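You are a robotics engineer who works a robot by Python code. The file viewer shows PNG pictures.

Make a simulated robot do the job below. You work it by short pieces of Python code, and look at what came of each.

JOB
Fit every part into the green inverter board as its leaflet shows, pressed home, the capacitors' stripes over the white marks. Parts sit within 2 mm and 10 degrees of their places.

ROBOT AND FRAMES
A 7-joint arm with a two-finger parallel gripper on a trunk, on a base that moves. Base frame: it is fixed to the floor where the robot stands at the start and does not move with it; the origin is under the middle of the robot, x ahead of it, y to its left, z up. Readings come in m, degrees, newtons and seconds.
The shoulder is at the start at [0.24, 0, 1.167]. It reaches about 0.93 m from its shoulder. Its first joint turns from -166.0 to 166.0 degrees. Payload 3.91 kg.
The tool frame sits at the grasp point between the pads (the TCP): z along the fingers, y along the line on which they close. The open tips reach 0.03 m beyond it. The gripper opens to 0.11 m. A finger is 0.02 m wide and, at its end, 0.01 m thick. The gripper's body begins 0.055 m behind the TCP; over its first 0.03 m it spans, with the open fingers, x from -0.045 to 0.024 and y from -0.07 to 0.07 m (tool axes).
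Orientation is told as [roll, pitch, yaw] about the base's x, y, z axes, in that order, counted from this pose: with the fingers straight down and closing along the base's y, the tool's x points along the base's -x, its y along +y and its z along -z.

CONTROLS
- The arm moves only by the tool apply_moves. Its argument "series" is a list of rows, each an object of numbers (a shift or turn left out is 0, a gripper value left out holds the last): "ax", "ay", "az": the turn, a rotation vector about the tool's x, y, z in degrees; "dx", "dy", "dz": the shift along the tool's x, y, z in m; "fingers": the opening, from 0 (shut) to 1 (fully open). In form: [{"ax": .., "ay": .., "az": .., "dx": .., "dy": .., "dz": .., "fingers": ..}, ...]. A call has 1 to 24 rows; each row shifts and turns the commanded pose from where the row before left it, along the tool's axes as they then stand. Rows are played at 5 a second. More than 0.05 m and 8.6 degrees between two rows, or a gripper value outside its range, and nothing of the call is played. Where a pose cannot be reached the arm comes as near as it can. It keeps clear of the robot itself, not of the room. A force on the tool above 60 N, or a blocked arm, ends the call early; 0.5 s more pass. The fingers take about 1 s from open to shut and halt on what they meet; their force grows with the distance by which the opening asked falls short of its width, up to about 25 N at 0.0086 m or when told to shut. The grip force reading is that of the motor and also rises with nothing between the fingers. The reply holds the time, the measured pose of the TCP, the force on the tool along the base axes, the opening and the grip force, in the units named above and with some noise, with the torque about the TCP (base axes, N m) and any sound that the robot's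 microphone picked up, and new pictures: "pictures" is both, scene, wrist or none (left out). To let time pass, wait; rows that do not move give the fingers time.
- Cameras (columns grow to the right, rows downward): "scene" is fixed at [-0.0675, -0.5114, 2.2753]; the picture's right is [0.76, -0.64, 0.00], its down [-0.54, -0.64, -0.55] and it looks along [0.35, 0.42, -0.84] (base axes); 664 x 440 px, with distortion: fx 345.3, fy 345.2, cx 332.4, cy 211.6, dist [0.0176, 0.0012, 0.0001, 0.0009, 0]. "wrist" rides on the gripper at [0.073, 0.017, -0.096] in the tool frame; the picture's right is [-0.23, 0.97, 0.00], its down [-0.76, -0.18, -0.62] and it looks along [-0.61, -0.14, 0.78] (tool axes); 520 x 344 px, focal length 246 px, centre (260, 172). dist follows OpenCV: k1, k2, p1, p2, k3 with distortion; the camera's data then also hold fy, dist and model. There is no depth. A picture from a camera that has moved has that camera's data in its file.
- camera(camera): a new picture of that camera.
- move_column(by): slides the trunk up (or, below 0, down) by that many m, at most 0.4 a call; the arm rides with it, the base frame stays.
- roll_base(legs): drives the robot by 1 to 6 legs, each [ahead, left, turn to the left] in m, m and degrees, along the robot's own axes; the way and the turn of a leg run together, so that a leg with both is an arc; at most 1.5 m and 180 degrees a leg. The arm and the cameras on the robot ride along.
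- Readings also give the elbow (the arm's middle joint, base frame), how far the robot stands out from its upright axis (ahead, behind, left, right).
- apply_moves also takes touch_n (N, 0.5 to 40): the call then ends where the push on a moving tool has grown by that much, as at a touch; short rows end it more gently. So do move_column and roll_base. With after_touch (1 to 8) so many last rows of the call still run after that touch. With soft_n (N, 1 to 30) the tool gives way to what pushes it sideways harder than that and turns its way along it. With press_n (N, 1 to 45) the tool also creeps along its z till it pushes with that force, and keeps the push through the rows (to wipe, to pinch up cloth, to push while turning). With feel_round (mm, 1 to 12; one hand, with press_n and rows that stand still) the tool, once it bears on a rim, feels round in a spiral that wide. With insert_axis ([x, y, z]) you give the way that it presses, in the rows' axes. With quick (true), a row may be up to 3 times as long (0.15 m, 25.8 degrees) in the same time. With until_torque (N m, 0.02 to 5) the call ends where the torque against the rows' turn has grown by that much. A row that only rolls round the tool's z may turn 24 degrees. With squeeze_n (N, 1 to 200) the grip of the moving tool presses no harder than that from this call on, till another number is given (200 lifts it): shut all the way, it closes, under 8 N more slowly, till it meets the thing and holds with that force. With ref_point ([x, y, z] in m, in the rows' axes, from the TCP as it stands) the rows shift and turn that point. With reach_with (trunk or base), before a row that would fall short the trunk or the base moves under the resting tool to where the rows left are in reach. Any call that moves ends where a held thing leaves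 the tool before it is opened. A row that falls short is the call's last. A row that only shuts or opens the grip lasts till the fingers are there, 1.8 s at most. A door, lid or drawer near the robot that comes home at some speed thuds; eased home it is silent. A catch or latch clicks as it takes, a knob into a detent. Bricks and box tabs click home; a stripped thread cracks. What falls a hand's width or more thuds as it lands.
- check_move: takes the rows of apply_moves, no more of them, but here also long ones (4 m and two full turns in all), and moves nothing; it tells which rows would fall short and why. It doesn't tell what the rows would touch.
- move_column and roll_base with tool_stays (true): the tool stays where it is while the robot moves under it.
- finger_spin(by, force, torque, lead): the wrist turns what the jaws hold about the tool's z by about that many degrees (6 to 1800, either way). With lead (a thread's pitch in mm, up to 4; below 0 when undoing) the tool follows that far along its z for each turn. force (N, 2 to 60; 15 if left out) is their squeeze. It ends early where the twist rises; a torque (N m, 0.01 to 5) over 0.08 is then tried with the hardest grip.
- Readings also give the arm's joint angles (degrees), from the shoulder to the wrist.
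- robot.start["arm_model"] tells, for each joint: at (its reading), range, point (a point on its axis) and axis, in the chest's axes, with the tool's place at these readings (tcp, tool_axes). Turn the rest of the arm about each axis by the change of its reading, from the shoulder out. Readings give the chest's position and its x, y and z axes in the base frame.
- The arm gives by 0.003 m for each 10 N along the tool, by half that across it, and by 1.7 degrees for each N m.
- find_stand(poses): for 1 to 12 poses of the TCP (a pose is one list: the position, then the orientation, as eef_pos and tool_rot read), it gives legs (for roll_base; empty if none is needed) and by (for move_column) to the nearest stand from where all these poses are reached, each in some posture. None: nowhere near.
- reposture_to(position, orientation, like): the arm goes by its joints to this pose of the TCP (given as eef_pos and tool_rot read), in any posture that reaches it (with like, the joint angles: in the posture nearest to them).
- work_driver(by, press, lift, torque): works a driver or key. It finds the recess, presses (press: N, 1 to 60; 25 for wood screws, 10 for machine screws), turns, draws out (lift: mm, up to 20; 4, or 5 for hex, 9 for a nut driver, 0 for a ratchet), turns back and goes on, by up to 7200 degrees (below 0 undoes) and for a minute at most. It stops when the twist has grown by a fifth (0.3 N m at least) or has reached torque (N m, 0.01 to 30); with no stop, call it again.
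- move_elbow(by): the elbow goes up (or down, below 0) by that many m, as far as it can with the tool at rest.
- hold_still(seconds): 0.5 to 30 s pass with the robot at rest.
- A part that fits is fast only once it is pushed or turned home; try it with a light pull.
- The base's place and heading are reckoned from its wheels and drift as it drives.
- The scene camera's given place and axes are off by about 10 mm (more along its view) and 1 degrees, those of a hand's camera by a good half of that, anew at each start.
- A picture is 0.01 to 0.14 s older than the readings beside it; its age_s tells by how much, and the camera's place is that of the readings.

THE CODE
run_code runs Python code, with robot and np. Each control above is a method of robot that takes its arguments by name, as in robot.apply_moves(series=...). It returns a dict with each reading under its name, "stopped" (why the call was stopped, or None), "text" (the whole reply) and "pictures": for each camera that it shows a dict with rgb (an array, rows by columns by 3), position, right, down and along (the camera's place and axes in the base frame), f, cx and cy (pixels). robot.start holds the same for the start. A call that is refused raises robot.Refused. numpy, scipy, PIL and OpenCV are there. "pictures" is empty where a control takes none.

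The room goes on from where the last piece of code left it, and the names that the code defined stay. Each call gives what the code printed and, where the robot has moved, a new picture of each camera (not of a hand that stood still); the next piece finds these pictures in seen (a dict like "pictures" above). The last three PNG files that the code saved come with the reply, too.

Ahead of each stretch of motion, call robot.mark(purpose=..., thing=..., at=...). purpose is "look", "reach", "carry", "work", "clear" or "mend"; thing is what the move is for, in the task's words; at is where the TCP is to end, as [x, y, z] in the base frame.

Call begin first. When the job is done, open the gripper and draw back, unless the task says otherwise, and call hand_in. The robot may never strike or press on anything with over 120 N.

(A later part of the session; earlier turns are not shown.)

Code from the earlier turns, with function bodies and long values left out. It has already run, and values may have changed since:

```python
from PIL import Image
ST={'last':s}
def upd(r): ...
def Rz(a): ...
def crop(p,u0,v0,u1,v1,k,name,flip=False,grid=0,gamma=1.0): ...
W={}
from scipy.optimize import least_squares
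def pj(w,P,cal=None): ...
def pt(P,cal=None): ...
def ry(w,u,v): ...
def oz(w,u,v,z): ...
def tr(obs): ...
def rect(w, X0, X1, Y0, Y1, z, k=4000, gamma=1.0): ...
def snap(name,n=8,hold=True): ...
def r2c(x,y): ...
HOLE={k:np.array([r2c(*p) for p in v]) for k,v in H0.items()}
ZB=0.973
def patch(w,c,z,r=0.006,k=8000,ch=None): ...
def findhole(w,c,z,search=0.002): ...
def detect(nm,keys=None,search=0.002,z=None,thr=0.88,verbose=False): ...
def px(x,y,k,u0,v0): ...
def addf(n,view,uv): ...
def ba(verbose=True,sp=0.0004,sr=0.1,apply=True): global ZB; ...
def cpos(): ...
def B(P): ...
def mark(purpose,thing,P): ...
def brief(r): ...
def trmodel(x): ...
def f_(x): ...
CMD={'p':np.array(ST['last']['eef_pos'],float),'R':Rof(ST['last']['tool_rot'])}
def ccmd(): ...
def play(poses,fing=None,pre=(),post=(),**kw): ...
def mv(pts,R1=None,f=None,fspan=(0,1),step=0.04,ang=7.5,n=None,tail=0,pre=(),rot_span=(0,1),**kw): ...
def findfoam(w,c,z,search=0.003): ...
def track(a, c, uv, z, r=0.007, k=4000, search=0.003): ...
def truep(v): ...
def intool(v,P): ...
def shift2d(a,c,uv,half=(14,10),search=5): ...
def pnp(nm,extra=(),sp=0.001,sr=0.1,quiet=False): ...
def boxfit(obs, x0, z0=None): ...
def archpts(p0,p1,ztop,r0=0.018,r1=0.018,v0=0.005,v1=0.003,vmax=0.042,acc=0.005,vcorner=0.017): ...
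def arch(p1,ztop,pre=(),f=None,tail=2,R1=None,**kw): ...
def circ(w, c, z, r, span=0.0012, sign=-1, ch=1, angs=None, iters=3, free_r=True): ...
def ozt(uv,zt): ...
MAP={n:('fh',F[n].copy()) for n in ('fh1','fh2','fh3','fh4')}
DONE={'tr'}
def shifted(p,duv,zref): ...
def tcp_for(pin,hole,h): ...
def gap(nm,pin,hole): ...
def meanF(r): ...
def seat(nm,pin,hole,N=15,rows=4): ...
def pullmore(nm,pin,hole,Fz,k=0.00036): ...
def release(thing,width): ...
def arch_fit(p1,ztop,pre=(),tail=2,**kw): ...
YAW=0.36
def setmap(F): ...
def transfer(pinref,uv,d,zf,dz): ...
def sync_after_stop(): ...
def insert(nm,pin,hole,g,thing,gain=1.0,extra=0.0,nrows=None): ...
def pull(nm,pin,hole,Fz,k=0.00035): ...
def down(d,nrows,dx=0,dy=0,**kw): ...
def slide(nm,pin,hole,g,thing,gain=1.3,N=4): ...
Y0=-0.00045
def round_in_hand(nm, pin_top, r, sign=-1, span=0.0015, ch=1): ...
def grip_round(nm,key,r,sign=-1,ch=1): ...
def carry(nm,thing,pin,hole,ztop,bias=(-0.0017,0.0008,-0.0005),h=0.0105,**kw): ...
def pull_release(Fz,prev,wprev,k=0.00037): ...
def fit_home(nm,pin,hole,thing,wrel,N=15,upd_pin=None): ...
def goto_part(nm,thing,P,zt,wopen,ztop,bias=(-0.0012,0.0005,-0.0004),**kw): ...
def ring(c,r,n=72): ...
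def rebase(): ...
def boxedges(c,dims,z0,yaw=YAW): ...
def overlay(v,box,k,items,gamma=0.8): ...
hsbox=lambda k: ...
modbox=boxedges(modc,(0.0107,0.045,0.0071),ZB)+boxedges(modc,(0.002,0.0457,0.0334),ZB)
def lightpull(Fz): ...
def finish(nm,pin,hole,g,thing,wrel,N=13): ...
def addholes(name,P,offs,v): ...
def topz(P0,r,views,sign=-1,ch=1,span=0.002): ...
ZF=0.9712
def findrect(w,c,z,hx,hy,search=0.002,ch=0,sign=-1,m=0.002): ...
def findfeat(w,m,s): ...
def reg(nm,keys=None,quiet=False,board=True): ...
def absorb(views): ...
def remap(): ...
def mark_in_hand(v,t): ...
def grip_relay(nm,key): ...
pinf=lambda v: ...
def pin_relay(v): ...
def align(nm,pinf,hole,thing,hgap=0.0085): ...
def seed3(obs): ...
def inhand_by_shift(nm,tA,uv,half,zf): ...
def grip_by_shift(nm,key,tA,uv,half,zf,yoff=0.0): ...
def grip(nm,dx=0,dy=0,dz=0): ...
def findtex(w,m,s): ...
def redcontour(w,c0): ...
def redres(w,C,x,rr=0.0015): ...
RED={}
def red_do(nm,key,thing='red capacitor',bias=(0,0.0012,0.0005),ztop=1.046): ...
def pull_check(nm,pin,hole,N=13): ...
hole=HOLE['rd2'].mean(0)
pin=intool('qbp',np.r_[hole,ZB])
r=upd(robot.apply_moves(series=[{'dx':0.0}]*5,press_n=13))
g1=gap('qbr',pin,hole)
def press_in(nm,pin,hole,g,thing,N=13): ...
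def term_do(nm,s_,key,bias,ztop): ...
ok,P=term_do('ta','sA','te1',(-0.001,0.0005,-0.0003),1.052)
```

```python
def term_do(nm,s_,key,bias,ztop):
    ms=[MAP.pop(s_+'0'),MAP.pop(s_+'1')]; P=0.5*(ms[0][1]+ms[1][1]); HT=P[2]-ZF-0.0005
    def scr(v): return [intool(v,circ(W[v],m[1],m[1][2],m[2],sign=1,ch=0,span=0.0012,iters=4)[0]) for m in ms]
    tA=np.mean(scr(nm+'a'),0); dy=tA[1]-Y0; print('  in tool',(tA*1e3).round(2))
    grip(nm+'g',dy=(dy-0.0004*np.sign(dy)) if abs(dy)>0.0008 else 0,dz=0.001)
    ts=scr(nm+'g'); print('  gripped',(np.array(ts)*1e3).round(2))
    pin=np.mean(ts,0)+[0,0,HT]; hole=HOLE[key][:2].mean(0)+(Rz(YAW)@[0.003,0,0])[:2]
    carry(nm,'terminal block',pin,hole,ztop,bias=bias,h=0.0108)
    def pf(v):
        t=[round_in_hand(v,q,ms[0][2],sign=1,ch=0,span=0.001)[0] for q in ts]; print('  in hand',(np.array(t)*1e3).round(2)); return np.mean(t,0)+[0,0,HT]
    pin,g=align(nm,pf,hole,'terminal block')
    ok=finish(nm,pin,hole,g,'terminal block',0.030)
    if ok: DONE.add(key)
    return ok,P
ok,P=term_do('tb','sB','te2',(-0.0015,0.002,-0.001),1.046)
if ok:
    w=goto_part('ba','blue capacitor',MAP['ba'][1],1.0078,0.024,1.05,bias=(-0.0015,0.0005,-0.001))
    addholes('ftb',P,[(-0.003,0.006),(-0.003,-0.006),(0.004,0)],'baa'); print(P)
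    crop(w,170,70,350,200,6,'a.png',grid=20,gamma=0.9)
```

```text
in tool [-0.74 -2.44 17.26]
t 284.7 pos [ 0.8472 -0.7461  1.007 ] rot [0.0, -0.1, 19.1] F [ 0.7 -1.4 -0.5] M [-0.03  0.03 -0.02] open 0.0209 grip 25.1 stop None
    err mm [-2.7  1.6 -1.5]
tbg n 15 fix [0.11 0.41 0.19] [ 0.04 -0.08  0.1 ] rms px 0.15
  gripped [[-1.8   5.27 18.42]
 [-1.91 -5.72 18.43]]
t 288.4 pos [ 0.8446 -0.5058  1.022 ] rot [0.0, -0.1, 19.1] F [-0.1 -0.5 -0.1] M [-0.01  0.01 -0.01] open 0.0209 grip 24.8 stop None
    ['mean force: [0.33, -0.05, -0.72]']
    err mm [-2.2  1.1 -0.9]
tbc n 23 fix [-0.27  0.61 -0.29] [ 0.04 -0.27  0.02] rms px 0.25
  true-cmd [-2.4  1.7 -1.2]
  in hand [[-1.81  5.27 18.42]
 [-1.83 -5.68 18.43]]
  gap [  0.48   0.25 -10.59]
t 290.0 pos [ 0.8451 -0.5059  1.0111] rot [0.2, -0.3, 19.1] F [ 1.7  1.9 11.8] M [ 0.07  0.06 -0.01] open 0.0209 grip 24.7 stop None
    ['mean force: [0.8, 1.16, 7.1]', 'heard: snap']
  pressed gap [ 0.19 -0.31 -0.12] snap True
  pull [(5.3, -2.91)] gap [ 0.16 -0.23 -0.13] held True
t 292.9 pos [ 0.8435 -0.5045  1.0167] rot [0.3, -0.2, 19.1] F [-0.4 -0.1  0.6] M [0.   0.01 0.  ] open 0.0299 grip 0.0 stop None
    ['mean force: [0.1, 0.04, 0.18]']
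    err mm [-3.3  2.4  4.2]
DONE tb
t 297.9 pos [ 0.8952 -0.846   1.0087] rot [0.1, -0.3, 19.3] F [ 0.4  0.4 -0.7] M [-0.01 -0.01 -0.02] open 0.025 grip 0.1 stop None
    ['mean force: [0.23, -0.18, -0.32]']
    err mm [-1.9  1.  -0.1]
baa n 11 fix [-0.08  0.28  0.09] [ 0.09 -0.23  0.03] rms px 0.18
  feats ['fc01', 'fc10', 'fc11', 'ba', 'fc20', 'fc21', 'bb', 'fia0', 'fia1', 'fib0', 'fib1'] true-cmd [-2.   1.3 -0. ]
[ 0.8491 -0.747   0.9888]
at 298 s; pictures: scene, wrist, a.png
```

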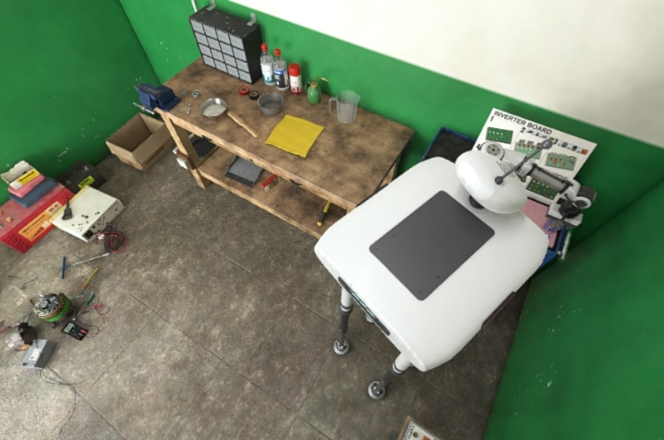

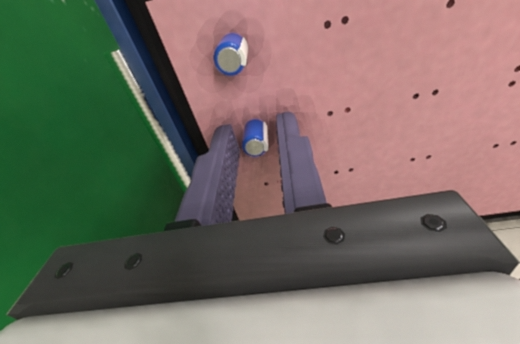

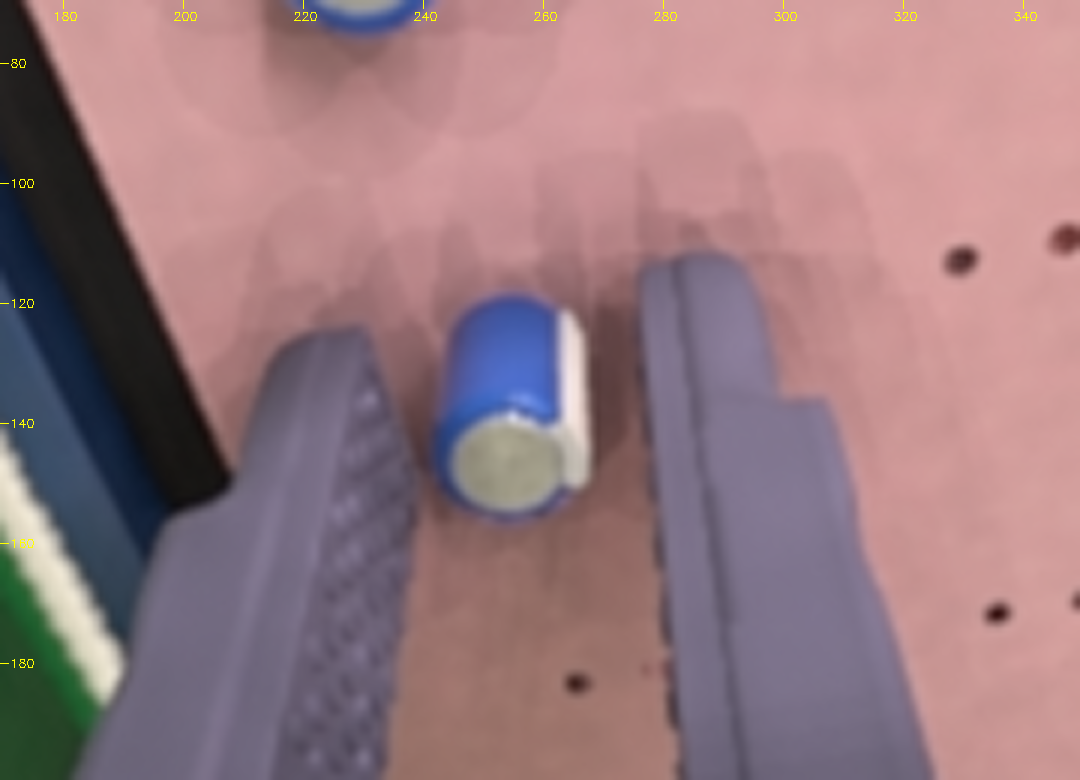

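```python
def blue_do(nm,key,bias,ztop=1.056):
    m=MAP[nm]; P=m[1]; cA=circ(W[nm+'a'],P,P[2],m[2],sign=-1,ch=0); tA=intool(nm+'a',cA[0]); print('  r',cA[1:],(cA[0]-P)*1e3)
    uv=pt(tA+[0.002,-0.001,0.004])[0]
    top,_=grip_by_shift(nm,nm,tA,uv,(8,15),tA[2]+0.003); HB=P[2]-ZF-0.0005
    t=round_in_hand(nm+'g',top,m[2],sign=-1,ch=0,span=0.001); print('  circle',(t[0]*1e3).round(2),t[1:])
    pin=0.5*(top+t[0])+[0,0,HB]; hole=HOLE[key].mean(0)
    carry(nm,'blue capacitor',pin,hole,ztop,bias=bias,h=0.0108,r1=0.016)
    print('  slip',shift2d(nm+'g',nm+'c',uv,(8,15),3).round(2))
    pin,g=align(nm,lambda v:pin,hole,'blue capacitor')
    ok=finish(nm,pin,hole,g,'blue capacitor',0.023)
    if ok: DONE.add(key)
    return ok,P
ok,P=blue_do('ba','bl1',(-0.002,0.002,-0.0003))
if ok:
    w=goto_part('bb','blue capacitor',MAP['bb'][1],1.0078,0.024,1.052,bias=(-0.002,0.001,-0.0004))
    addholes('fba',P,[(0,0.00375),(0,-0.00375)],'bba')
    crop(W['bac'],100,0,490,220,4,'a.png',grid=20,gamma=0.8)
```

```text
r (np.float64(0.005170030207444139), np.float64(0.07072344058529001), np.int64(48)) [-0.0943  0.0683  0.    ]
  in tool [-0.26 -1.2  16.45] dy -0.75
t 298.7 pos [ 0.8952 -0.8461  1.0087] rot [0.1, -0.3, 19.3] F [-0.2 -0.3  0.4] M [0.02 0.   0.  ] open 0.0128 grip 24.8 stop None
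    ['mean force: [0.08, -0.14, -0.34]']
    err mm [-2.   0.9 -0.1]
bag n 10 fix [-0.07  0.27 -0.08] [ 0.14 -0.25  0.01] rms px 0.14
  shift [ 2.   -0.25] dz -0.17 -> [-0.24 -0.07 16.28]
  circle [-0.16 -0.22 16.28] (np.float64(0.005102186104727939), np.float64(0.07555330261742754), np.int64(50))
t 303.6 pos [ 0.8891 -0.4208  1.0243] rot [0.1, -0.3, 19.3] F [-0.7  0.4 -0.8] M [-0.02 -0.03  0.  ] open 0.0127 grip 25.1 stop None
    ['mean force: [-0.04, 0.08, 0.0]']
    err mm [-2.3 -1.   0.6]
bac n 15 fix [-0.19  0.59  0.26] [ 0.    0.03 -0.08] rms px 0.13
  true-cmd [-2.5 -0.4  0.9]
  slip [-0.11  0.14]
  gap [  0.06   2.36 -12.01]
t 304.3 pos [ 0.8899 -0.4174  1.0198] rot [0.1, -0.2, 19.3] F [-0.8 -0.6  0.8] M [ 0.    0.   -0.03] open 0.0127 grip 24.8 stop None
    err mm [-1.6  0.1 -0.3]
  cmd [0.06 2.36] gap [ 0.41 -0.73 -8.29]
t 305.9 pos [ 0.8885 -0.4167  1.0135] rot [0.1, -0.4, 19.3] F [ 0.1  0.3 12.7] M [-0.04  0.04  0.  ] open 0.0127 grip 25.4 stop None
    ['mean force: [0.46, -0.61, 6.58]', 'heard: snap']
  pressed gap [ 0.18 -0.87 -0.38] snap True
  pull [(5.3, 5.45), (3.5, -4.48)] gap [ 0.18 -0.87 -0.45] held True
t 309.5 pos [ 0.8879 -0.4168  1.0165] rot [0.0, -0.3, 19.3] F [-0.8  1.   0.1] M [ 0.   -0.02  0.  ] open 0.0224 grip 0.1 stop None
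    ['mean force: [-0.06, -0.13, 0.27]']
    err mm [-3.6  0.6  1.1]
DONE ba
t 314.4 pos [ 0.8482 -0.8461  1.0097] rot [0.1, 0.3, 19.4] F [-0.2 -0.2 -0.2] M [-0.02 -0.02 -0.01] open 0.0239 grip 0.0 stop None
    ['mean force: [0.03, 0.12, -0.35]']
    err mm [-3.4  1.5  1.5]
bba n 10 fix [ 0.71 -0.94  0.12] [ 0.16  0.   -0.01] rms px 0.23
  feats ['fc00', 'fc01', 'frc0', 'frc1', 'frc2', 'bb', 'fia0', 'fia1', 'fib0', 'fib1'] true-cmd [-2.7  0.6  1.6]
  foam hole fba 0 [ 0.8958 -0.8434  0.9712]
  foam hole fba 1 [ 0.8959 -0.8507  0.9712]
at 314 s; pictures: scene, wrist, a.png
```

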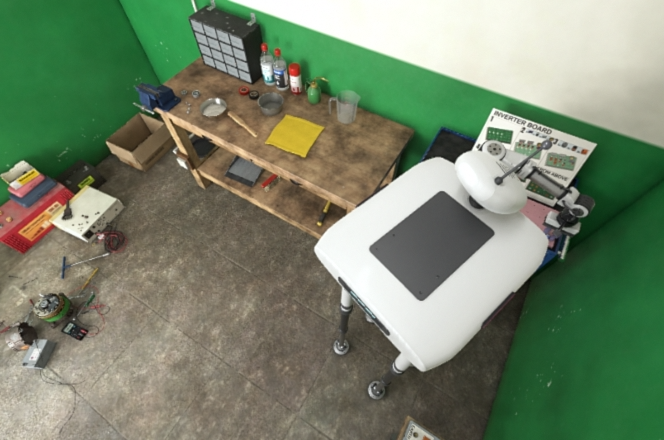

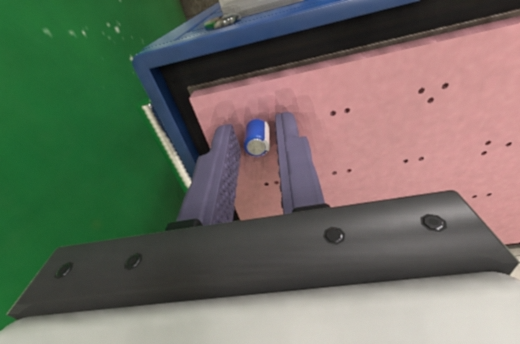

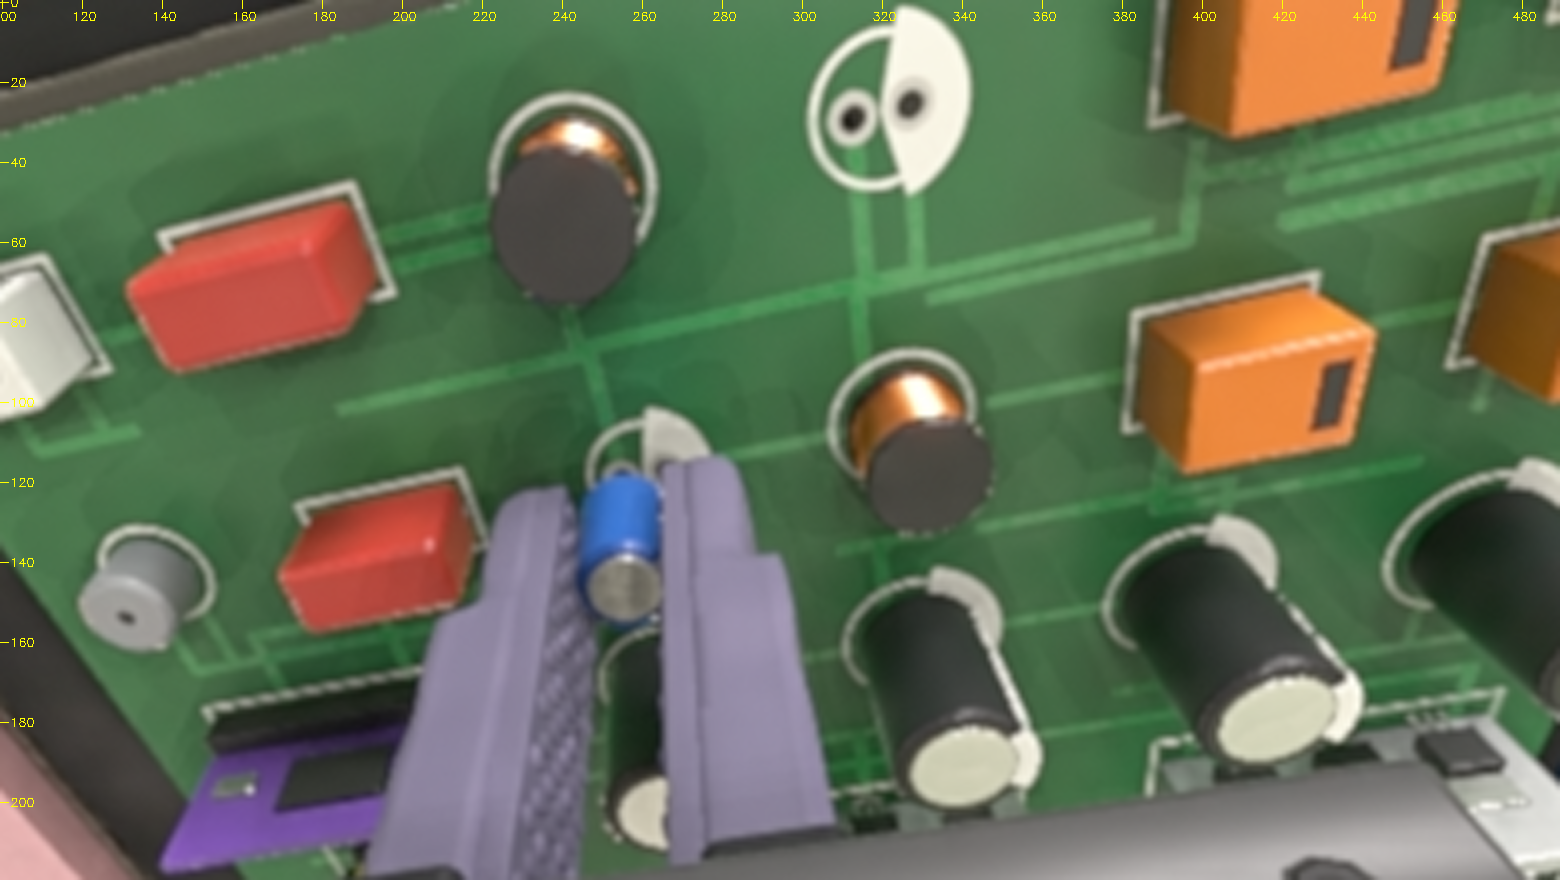

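```python
ok,P=blue_do('bb','bl2',(-0.0028,0.0005,0.001))
print(ok,sorted(DONE),len(DONE))
w=snap('endA',hold=False,n=6); reg('endA')
crop(w,0,0,520,240,3,'a.png',flip=True)
```

```text
r (np.float64(0.005168253814848116), np.float64(0.04254723900594523), np.int64(48)) [-0.0143 -0.3143  0.    ]
  in tool [-0.74 -0.45 17.26] dy 0.0
t 315.2 pos [ 0.8482 -0.8461  1.0097] rot [0.1, 0.3, 19.4] F [0.4 0.7 0.3] M [-0.02  0.02 -0.02] open 0.0128 grip 25.5 stop None
    ['mean force: [-0.12, -0.13, -0.04]']
    err mm [-3.4  1.5  1.5]
bbg n 9 fix [ 0.49 -1.27  0.49] [0.15 0.04 0.03] rms px 0.16
  shift [0.5  0.01] dz 0.37 -> [-1.02 -0.24 17.63]
  circle [-1.01 -0.34 17.63] (np.float64(0.005128039189578731), np.float64(0.046311487221807), np.int64(44))
t 319.9 pos [ 0.8446 -0.3759  1.0253] rot [0.1, 0.3, 19.4] F [0.5 0.7 0.2] M [-0.02  0.03  0.01] open 0.0128 grip 25.1 stop None
    ['mean force: [0.18, 0.15, -0.48]']
    err mm [-3.7  1.4  1.4]
bbc n 8 fix [-0.55  0.27  0.33] [-0.    0.02 -0.08] rms px 0.12
  true-cmd [-4.2  1.7  1.7]
  slip [0.01 0.15]
  gap [  1.34  -1.25 -11.51]
t 320.8 pos [ 0.8451 -0.377   1.0235] rot [0.1, 0.3, 19.4] F [ 0.9  0.5 -0.4] M [ 0.   -0.02 -0.01] open 0.0128 grip 24.5 stop None
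    err mm [-4.5  1.   2.6]
  cmd [ 1.34 -0.55] gap [ 0.72 -0.04 -9.26]
t 322.4 pos [ 0.8453 -0.3765  1.0135] rot [0.1, -0.1, 19.4] F [ 1.  -0.2 13.2] M [-0.03  0.01  0.01] open 0.0128 grip 24.7 stop None
    ['mean force: [0.24, -0.06, 6.26]', 'heard: snap']
  pressed gap [ 0.4  -0.54  0.36] snap True
  pull [(5.3, 3.02), (2.5, -5.33)] gap [ 0.38 -0.5   0.19] held True
t 325.2 pos [ 0.8457 -0.3764  1.0137] rot [0.0, 0.5, 19.3] F [-0.5 -0.2 -1.3] M [ 0.01 -0.01  0.  ] open 0.0229 grip 0.1 stop None
    ['mean force: [0.08, -0.36, -0.08]']
    err mm [-3.9  1.5 -2. ]
DONE bb
True ['bc1', 'bc2', 'bc3', 'bc4', 'bl1', 'bl2', 'bz', 'hs1', 'hs2', 'in1', 'in2', 'mod', 'rd1', 'rd2', 'rl1', 'rl2', 'rl3', 'te1', 'te2', 'tr'] 20
endA n 6 fix [-0.48  0.05  0.24] [0.02 0.02 0.01] rms px 0.20
at 325 s; pictures: scene, wrist, a.png
```

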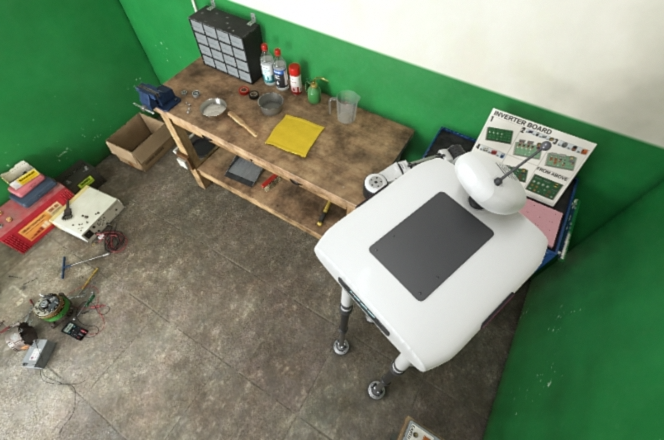

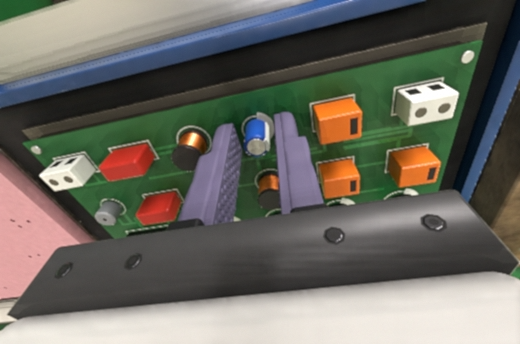

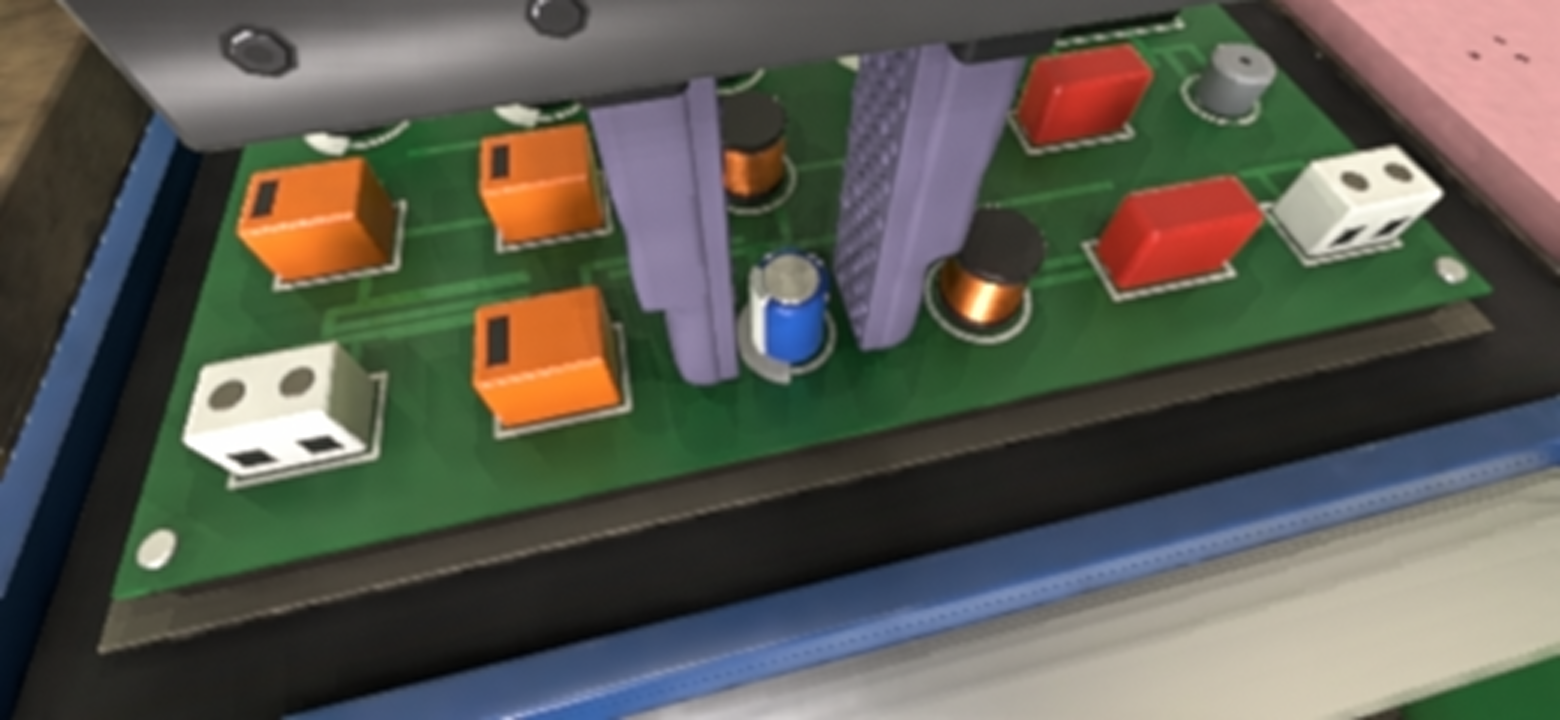

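```python
c=ccmd(); T=np.array([0.868,-0.385,1.125]); mark('clear','inverter board',T)
r=mv([c+[0,0,0.035],c+[0.006,-0.002,0.07],T],Rz(13)@CMD['R'],f=1.0,fspan=(0.45,1.0),rot_span=(0.35,1),step=0.02,ang=4,tail=3)
w=snap('endB',hold=False,n=12); reg('endB'); print(len(w['feat']))
crop(w,60,0,460,215,4,'a.png',flip=True)
```

```text
t 327.5 pos [ 0.8615 -0.3834  1.1249] rot [0.1, 0.0, 32.0] F [-0.2 -0.2 -0.1] M [-0.03  0.01 -0.02] open 0.1103 grip 0.0 stop None
    ['mean force: [0.15, 0.0, 0.17]']
    err mm [-6.5  1.6 -0.1]
endB n 16 fix [ 0.31 -0.05  0.35] [-0.12 -0.09 -0.05] rms px 0.20
16
at 328 s; pictures: scene, wrist, a.png
```

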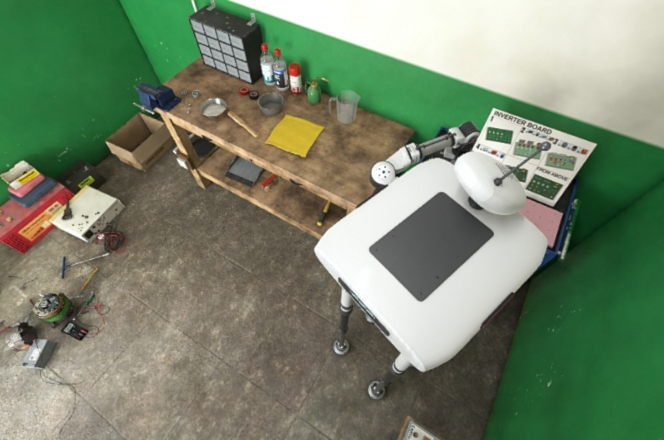

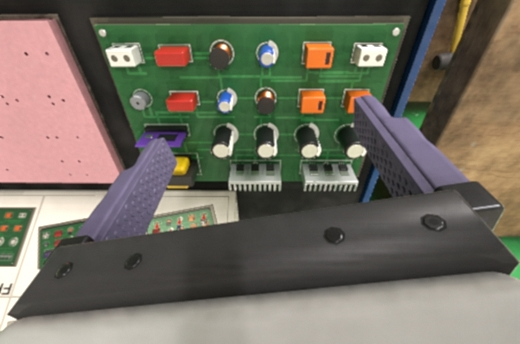

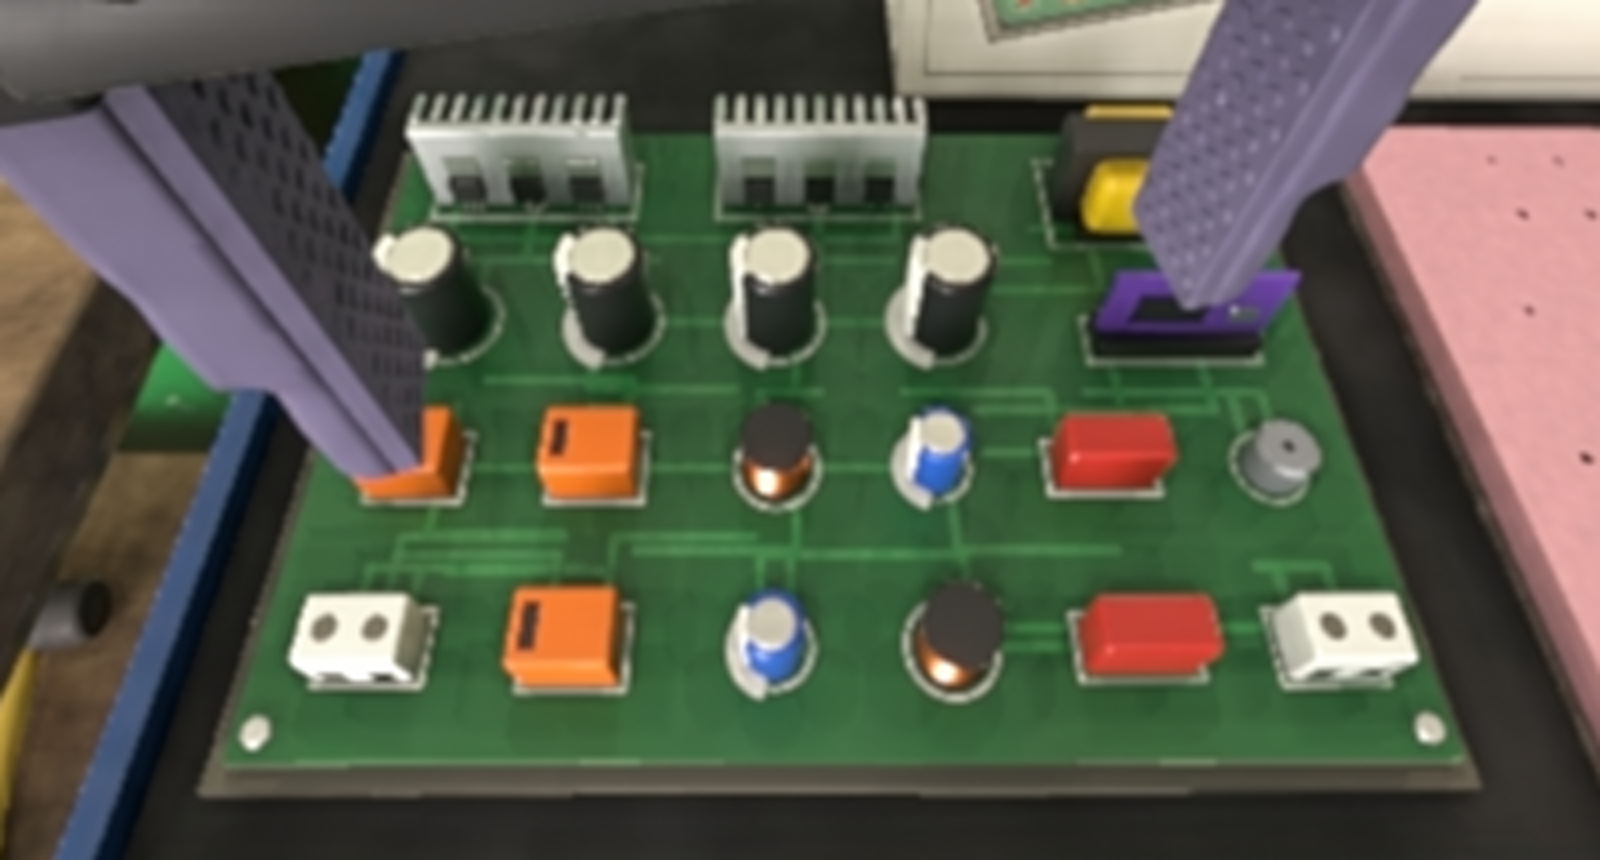

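```python
order=list(W.keys())
def after(v,only=None): return [k for k in order[order.index(v)+1:] if (k.endswith('c') or k.startswith('end') or k in('qaa','qba','raa')) and 'fix' in W[k]]
def report(n,q,xy,h):
    if q is None: print(n,'--'); return
    print('%-4s dx %5.2f dy %5.2f  above home %5.2f mm  views %d  res %.2f'%(n,*((q[0][:2]-xy)*1e3),(q[0][2]-ZB-h)*1e3,len(q[1]),np.max(q[1])))
def topz2(P0,finder,views):
    P=np.array(P0,float); obs=[]
    for v in views:
        uv=pj(W[v],P)[0]
        if not(12<uv[0]<508 and 12<uv[1]<215): continue
        u=finder(W[v],P)
        if u is not None: obs.append((W[v],*u))
    while len(obs)>=2:
        Q,res=tr(obs)
        if res.max()<0.45 or len(obs)==2: return Q,res
        obs.pop(int(res.argmax()))
def discf(r,sign,ch,tol=0.0004):
    def f(w,P):
        try: c=circ(w,P,P[2],r,span=min(0.0016,r*0.7),sign=sign,ch=ch,iters=4)
        except Exception: return None
        return pj(w,c[0])[0] if c is not None and c[2]<0.11 and abs(c[1]-r)<tol and c[3]>36 else None
    return f
def markf(w,P):
    h=findrect(w,P,P[2],0.005,0.0018,0.002); return h[1] if h is not None and h[2]>0.93 else None
for k,v in [('bc1','c0q'),('bc2','c1q'),('bc3','c2q'),('bc4','c3q')]:
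    xy=HOLE[k].mean(0); report(k,topz2(np.r_[xy,ZB+0.0338],discf(0.0081,-1,1),after(v)),xy,1.0053-ZF)
for k,v in [('rl1','raq'),('rl2','rbq'),('rl3','rcq')]:
    xy=HOLE[k][0]; report(k,topz2(np.r_[xy,ZB+0.018],markf,after(v)),xy,0.9894-ZF)
for k,v in [('in1','iaq'),('in2','ibq')]:
    xy=HOLE[k].mean(0); report(k,topz2(np.r_[xy,ZB+0.019],discf(0.0089,1,1,0.0005),after(v)),xy,0.9906-ZF)
xy=HOLE['bz'].mean(0); report('bz',topz2(np.r_[xy,ZB+0.0123],discf(0.00132,1,0),after('bzq')),xy,0.9838-ZF)
for k,v in [('te1','taq'),('te2','tbq')]:
    for sg in (1,-1):
        xy=HOLE[k][:2].mean(0)+(Rz(YAW)@[0.003,sg*0.0055,0])[:2]; report(k,topz2(np.r_[xy,ZB+0.0168],discf(0.0028,1,0),after(v)),xy,0.9882-ZF)
for k,v in [('bl1','baq'),('bl2','bbq')]:
    xy=HOLE[k].mean(0); report(k,topz2(np.r_[xy,ZB+0.0205],discf(0.0052,-1,0),after(v)+[v]),xy,0.9921-ZF)
redb=lambda k: boxedges(HOLE[k].mean(0),(0.0116,0.0253,0.0195),ZB)
trb=boxedges(HOLE['tr'].mean(0),(0.0135,0.0432,0.0328),ZB)
Image.fromarray(overlay('bac',(110,35,240,215),7,redb('rd1')+redb('rd2')+modbox)).save('a.png')
Image.fromarray(overlay('raa',(390,110,520,215),9,modbox)).save('b.png')
Image.fromarray(overlay('h2c',(55,95,175,195),9,trb)).save('c.png')
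```

```text
bc1  dx -0.00 dy  0.64  above home -0.09 mm  views 5  res 0.35
bc2  dx  0.10 dy -0.29  above home -0.28 mm  views 6  res 0.36
bc3  dx -0.06 dy  0.32  above home -0.23 mm  views 5  res 0.30
bc4  dx -0.19 dy -0.51  above home -0.03 mm  views 2  res 0.01
rl1  dx  0.01 dy  0.02  above home -0.23 mm  views 5  res 0.11
rl2  dx  0.30 dy -0.02  above home -0.41 mm  views 6  res 0.19
rl3  dx  0.18 dy  0.03  above home -0.21 mm  views 5  res 0.14
in1 --
in2 --
bz   dx  0.04 dy -0.00  above home  0.33 mm  views 6  res 0.13
te1  dx -0.05 dy -0.21  above home  0.29 mm  views 3  res 0.22
te1  dx -0.04 dy -0.14  above home  0.22 mm  views 3  res 0.20
te2  dx -0.08 dy  0.26  above home  0.35 mm  views 4  res 0.06
te2  dx -0.02 dy  0.27  above home  0.32 mm  views 4  res 0.14
bl1  dx  0.76 dy  0.43  above home -1.27 mm  views 2  res 0.05
bl2  dx -0.33 dy  0.45  above home  0.04 mm  views 3  res 0.09
at 328 s; pictures: a.png, b.png, c.png
```

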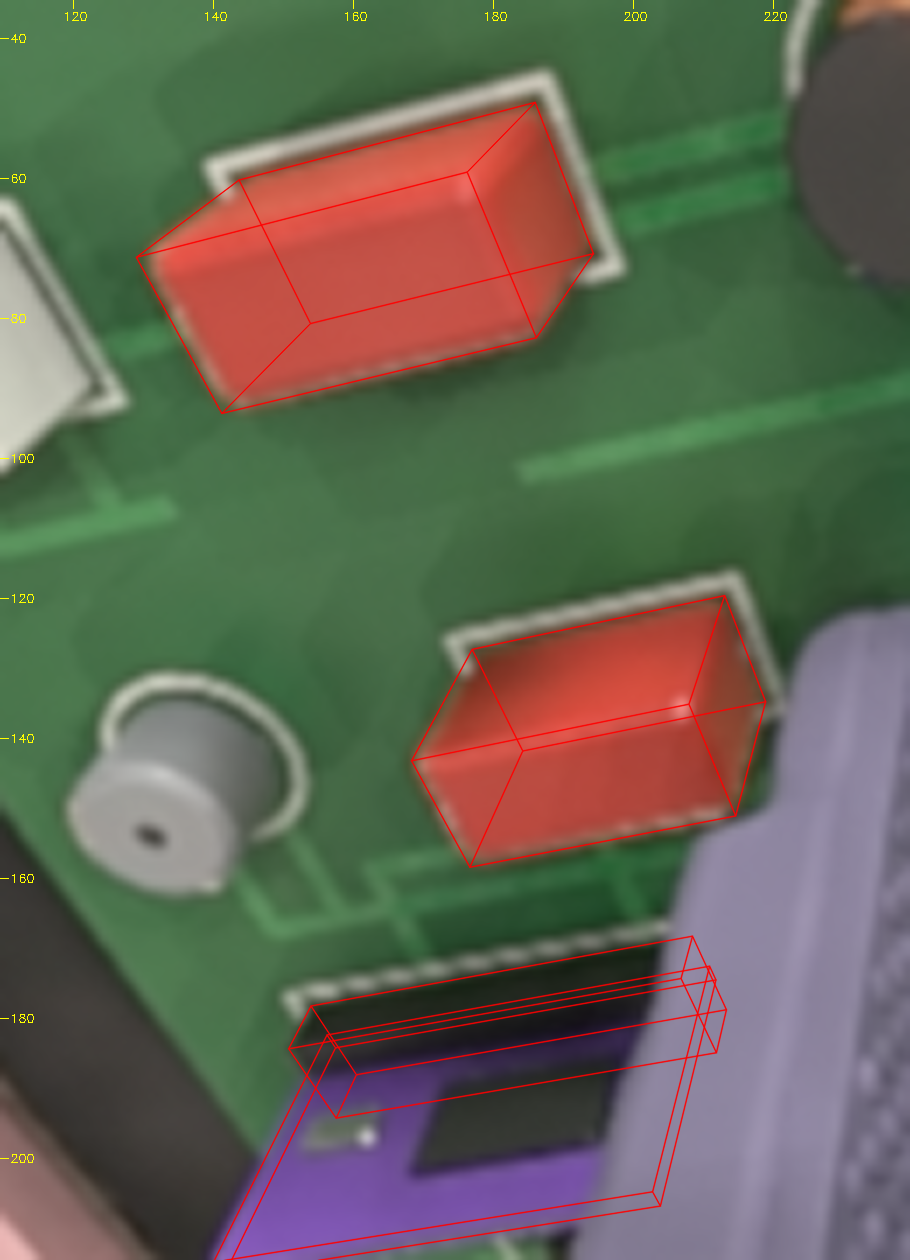

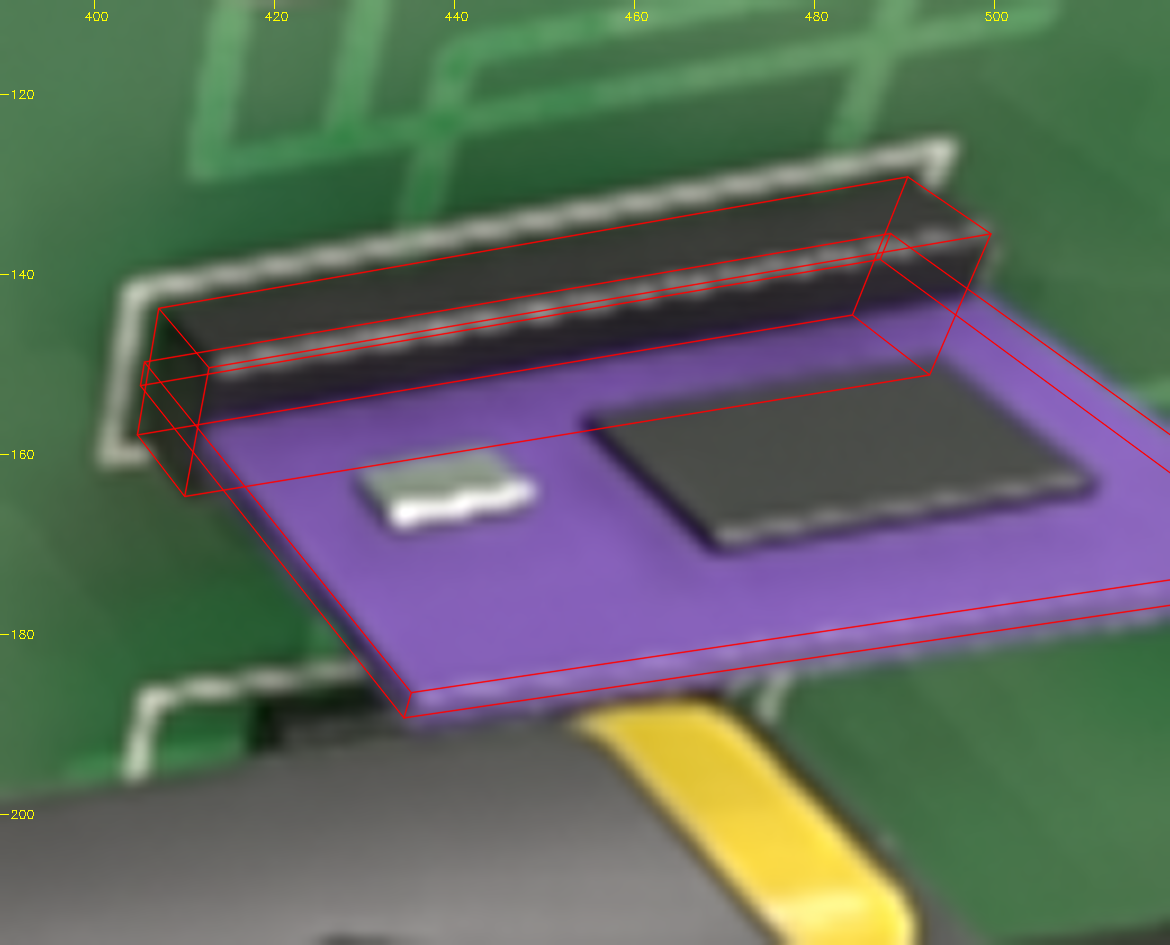

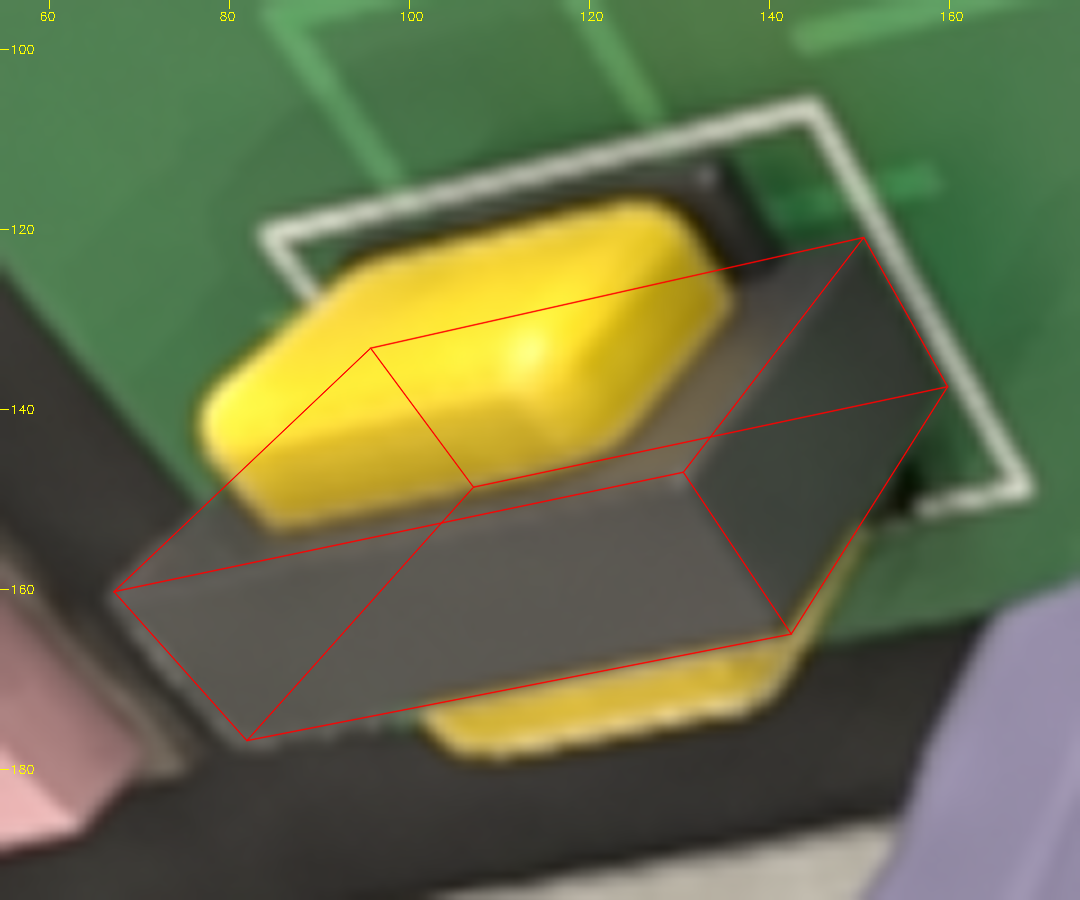

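```python
def cyl(k,r,h,r0=None): c=HOLE[k].mean(0); return [ring(np.r_[c,ZB+h],r),ring(np.r_[c,ZB],r0 or r)]
a1=overlay('qbc',(305,85,440,200),8,cyl('in1',0.0087,0.0192,0.0083)+cyl('in2',0.0087,0.0192,0.0083))
a2=overlay('bzc',(440,35,520,125),8,cyl('in1',0.0087,0.0192,0.0083))
a3=overlay('tbc',(375,55,470,150),8,cyl('in2',0.0087,0.0192,0.0083))
Image.fromarray(a1).save('a.png'); Image.fromarray(np.hstack([a2,a3[:720]])).save('b.png')
Image.fromarray(overlay('endB',(200,35,290,120),12,cyl('bl1',0.0052,0.0207,0.0063)+cyl('bl2',0.0052,0.0207,0.0063))).save('c.png')
```

```text
at 328 s; pictures: a.png, b.png, c.png
```

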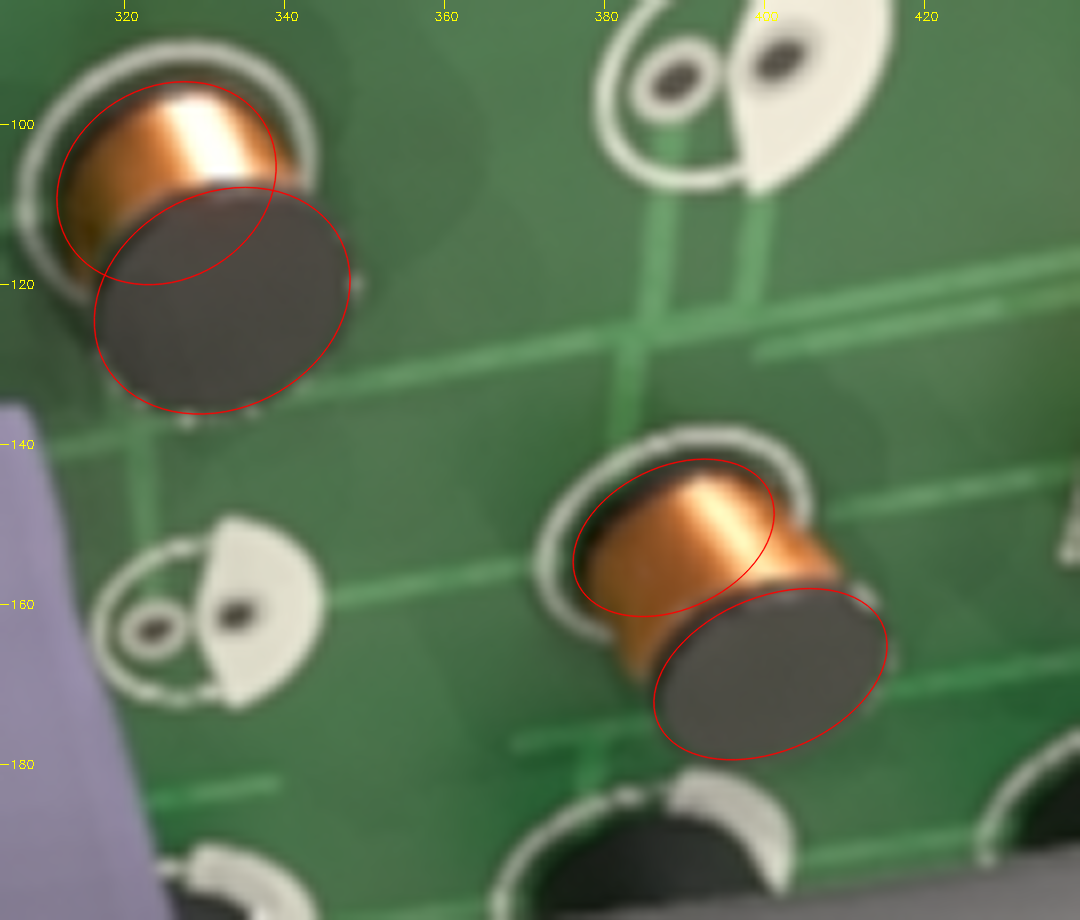

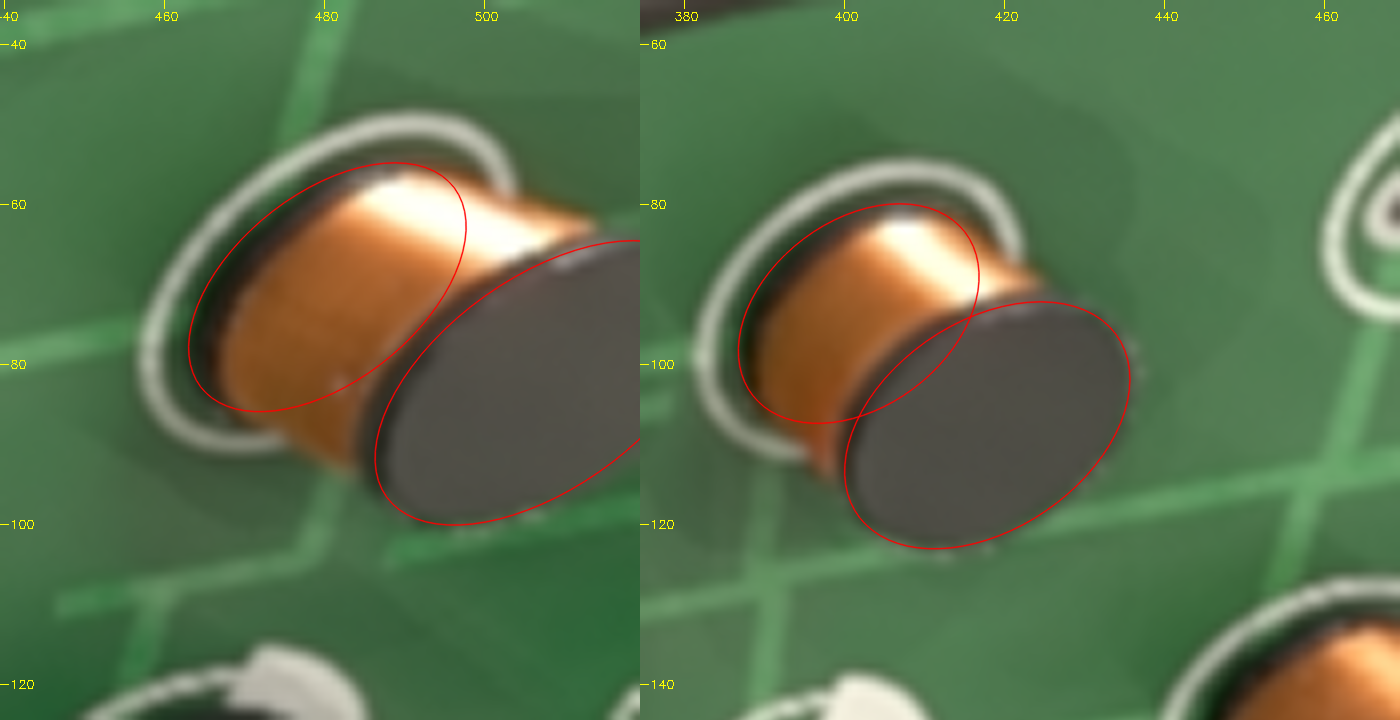

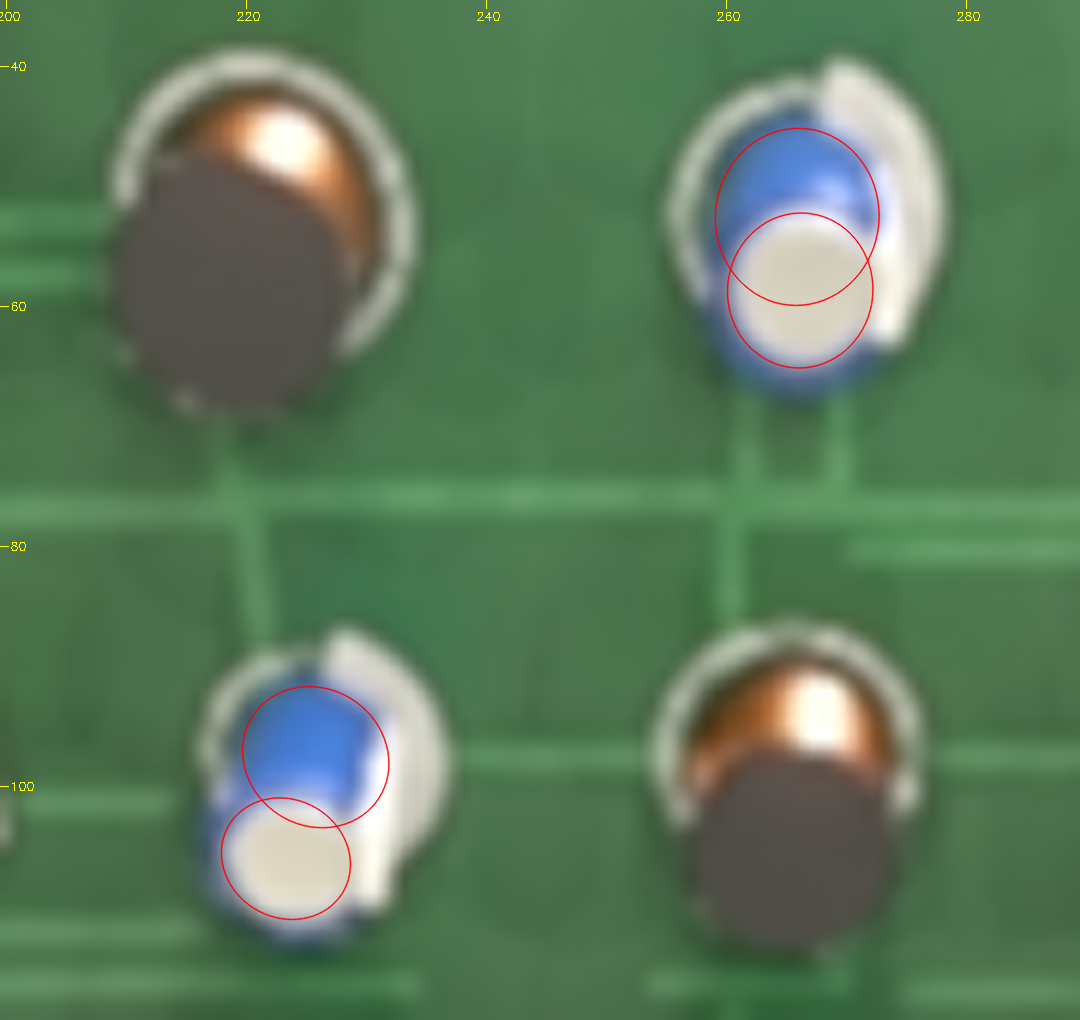

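Request:
hand_in()

```text
Handed in.
```

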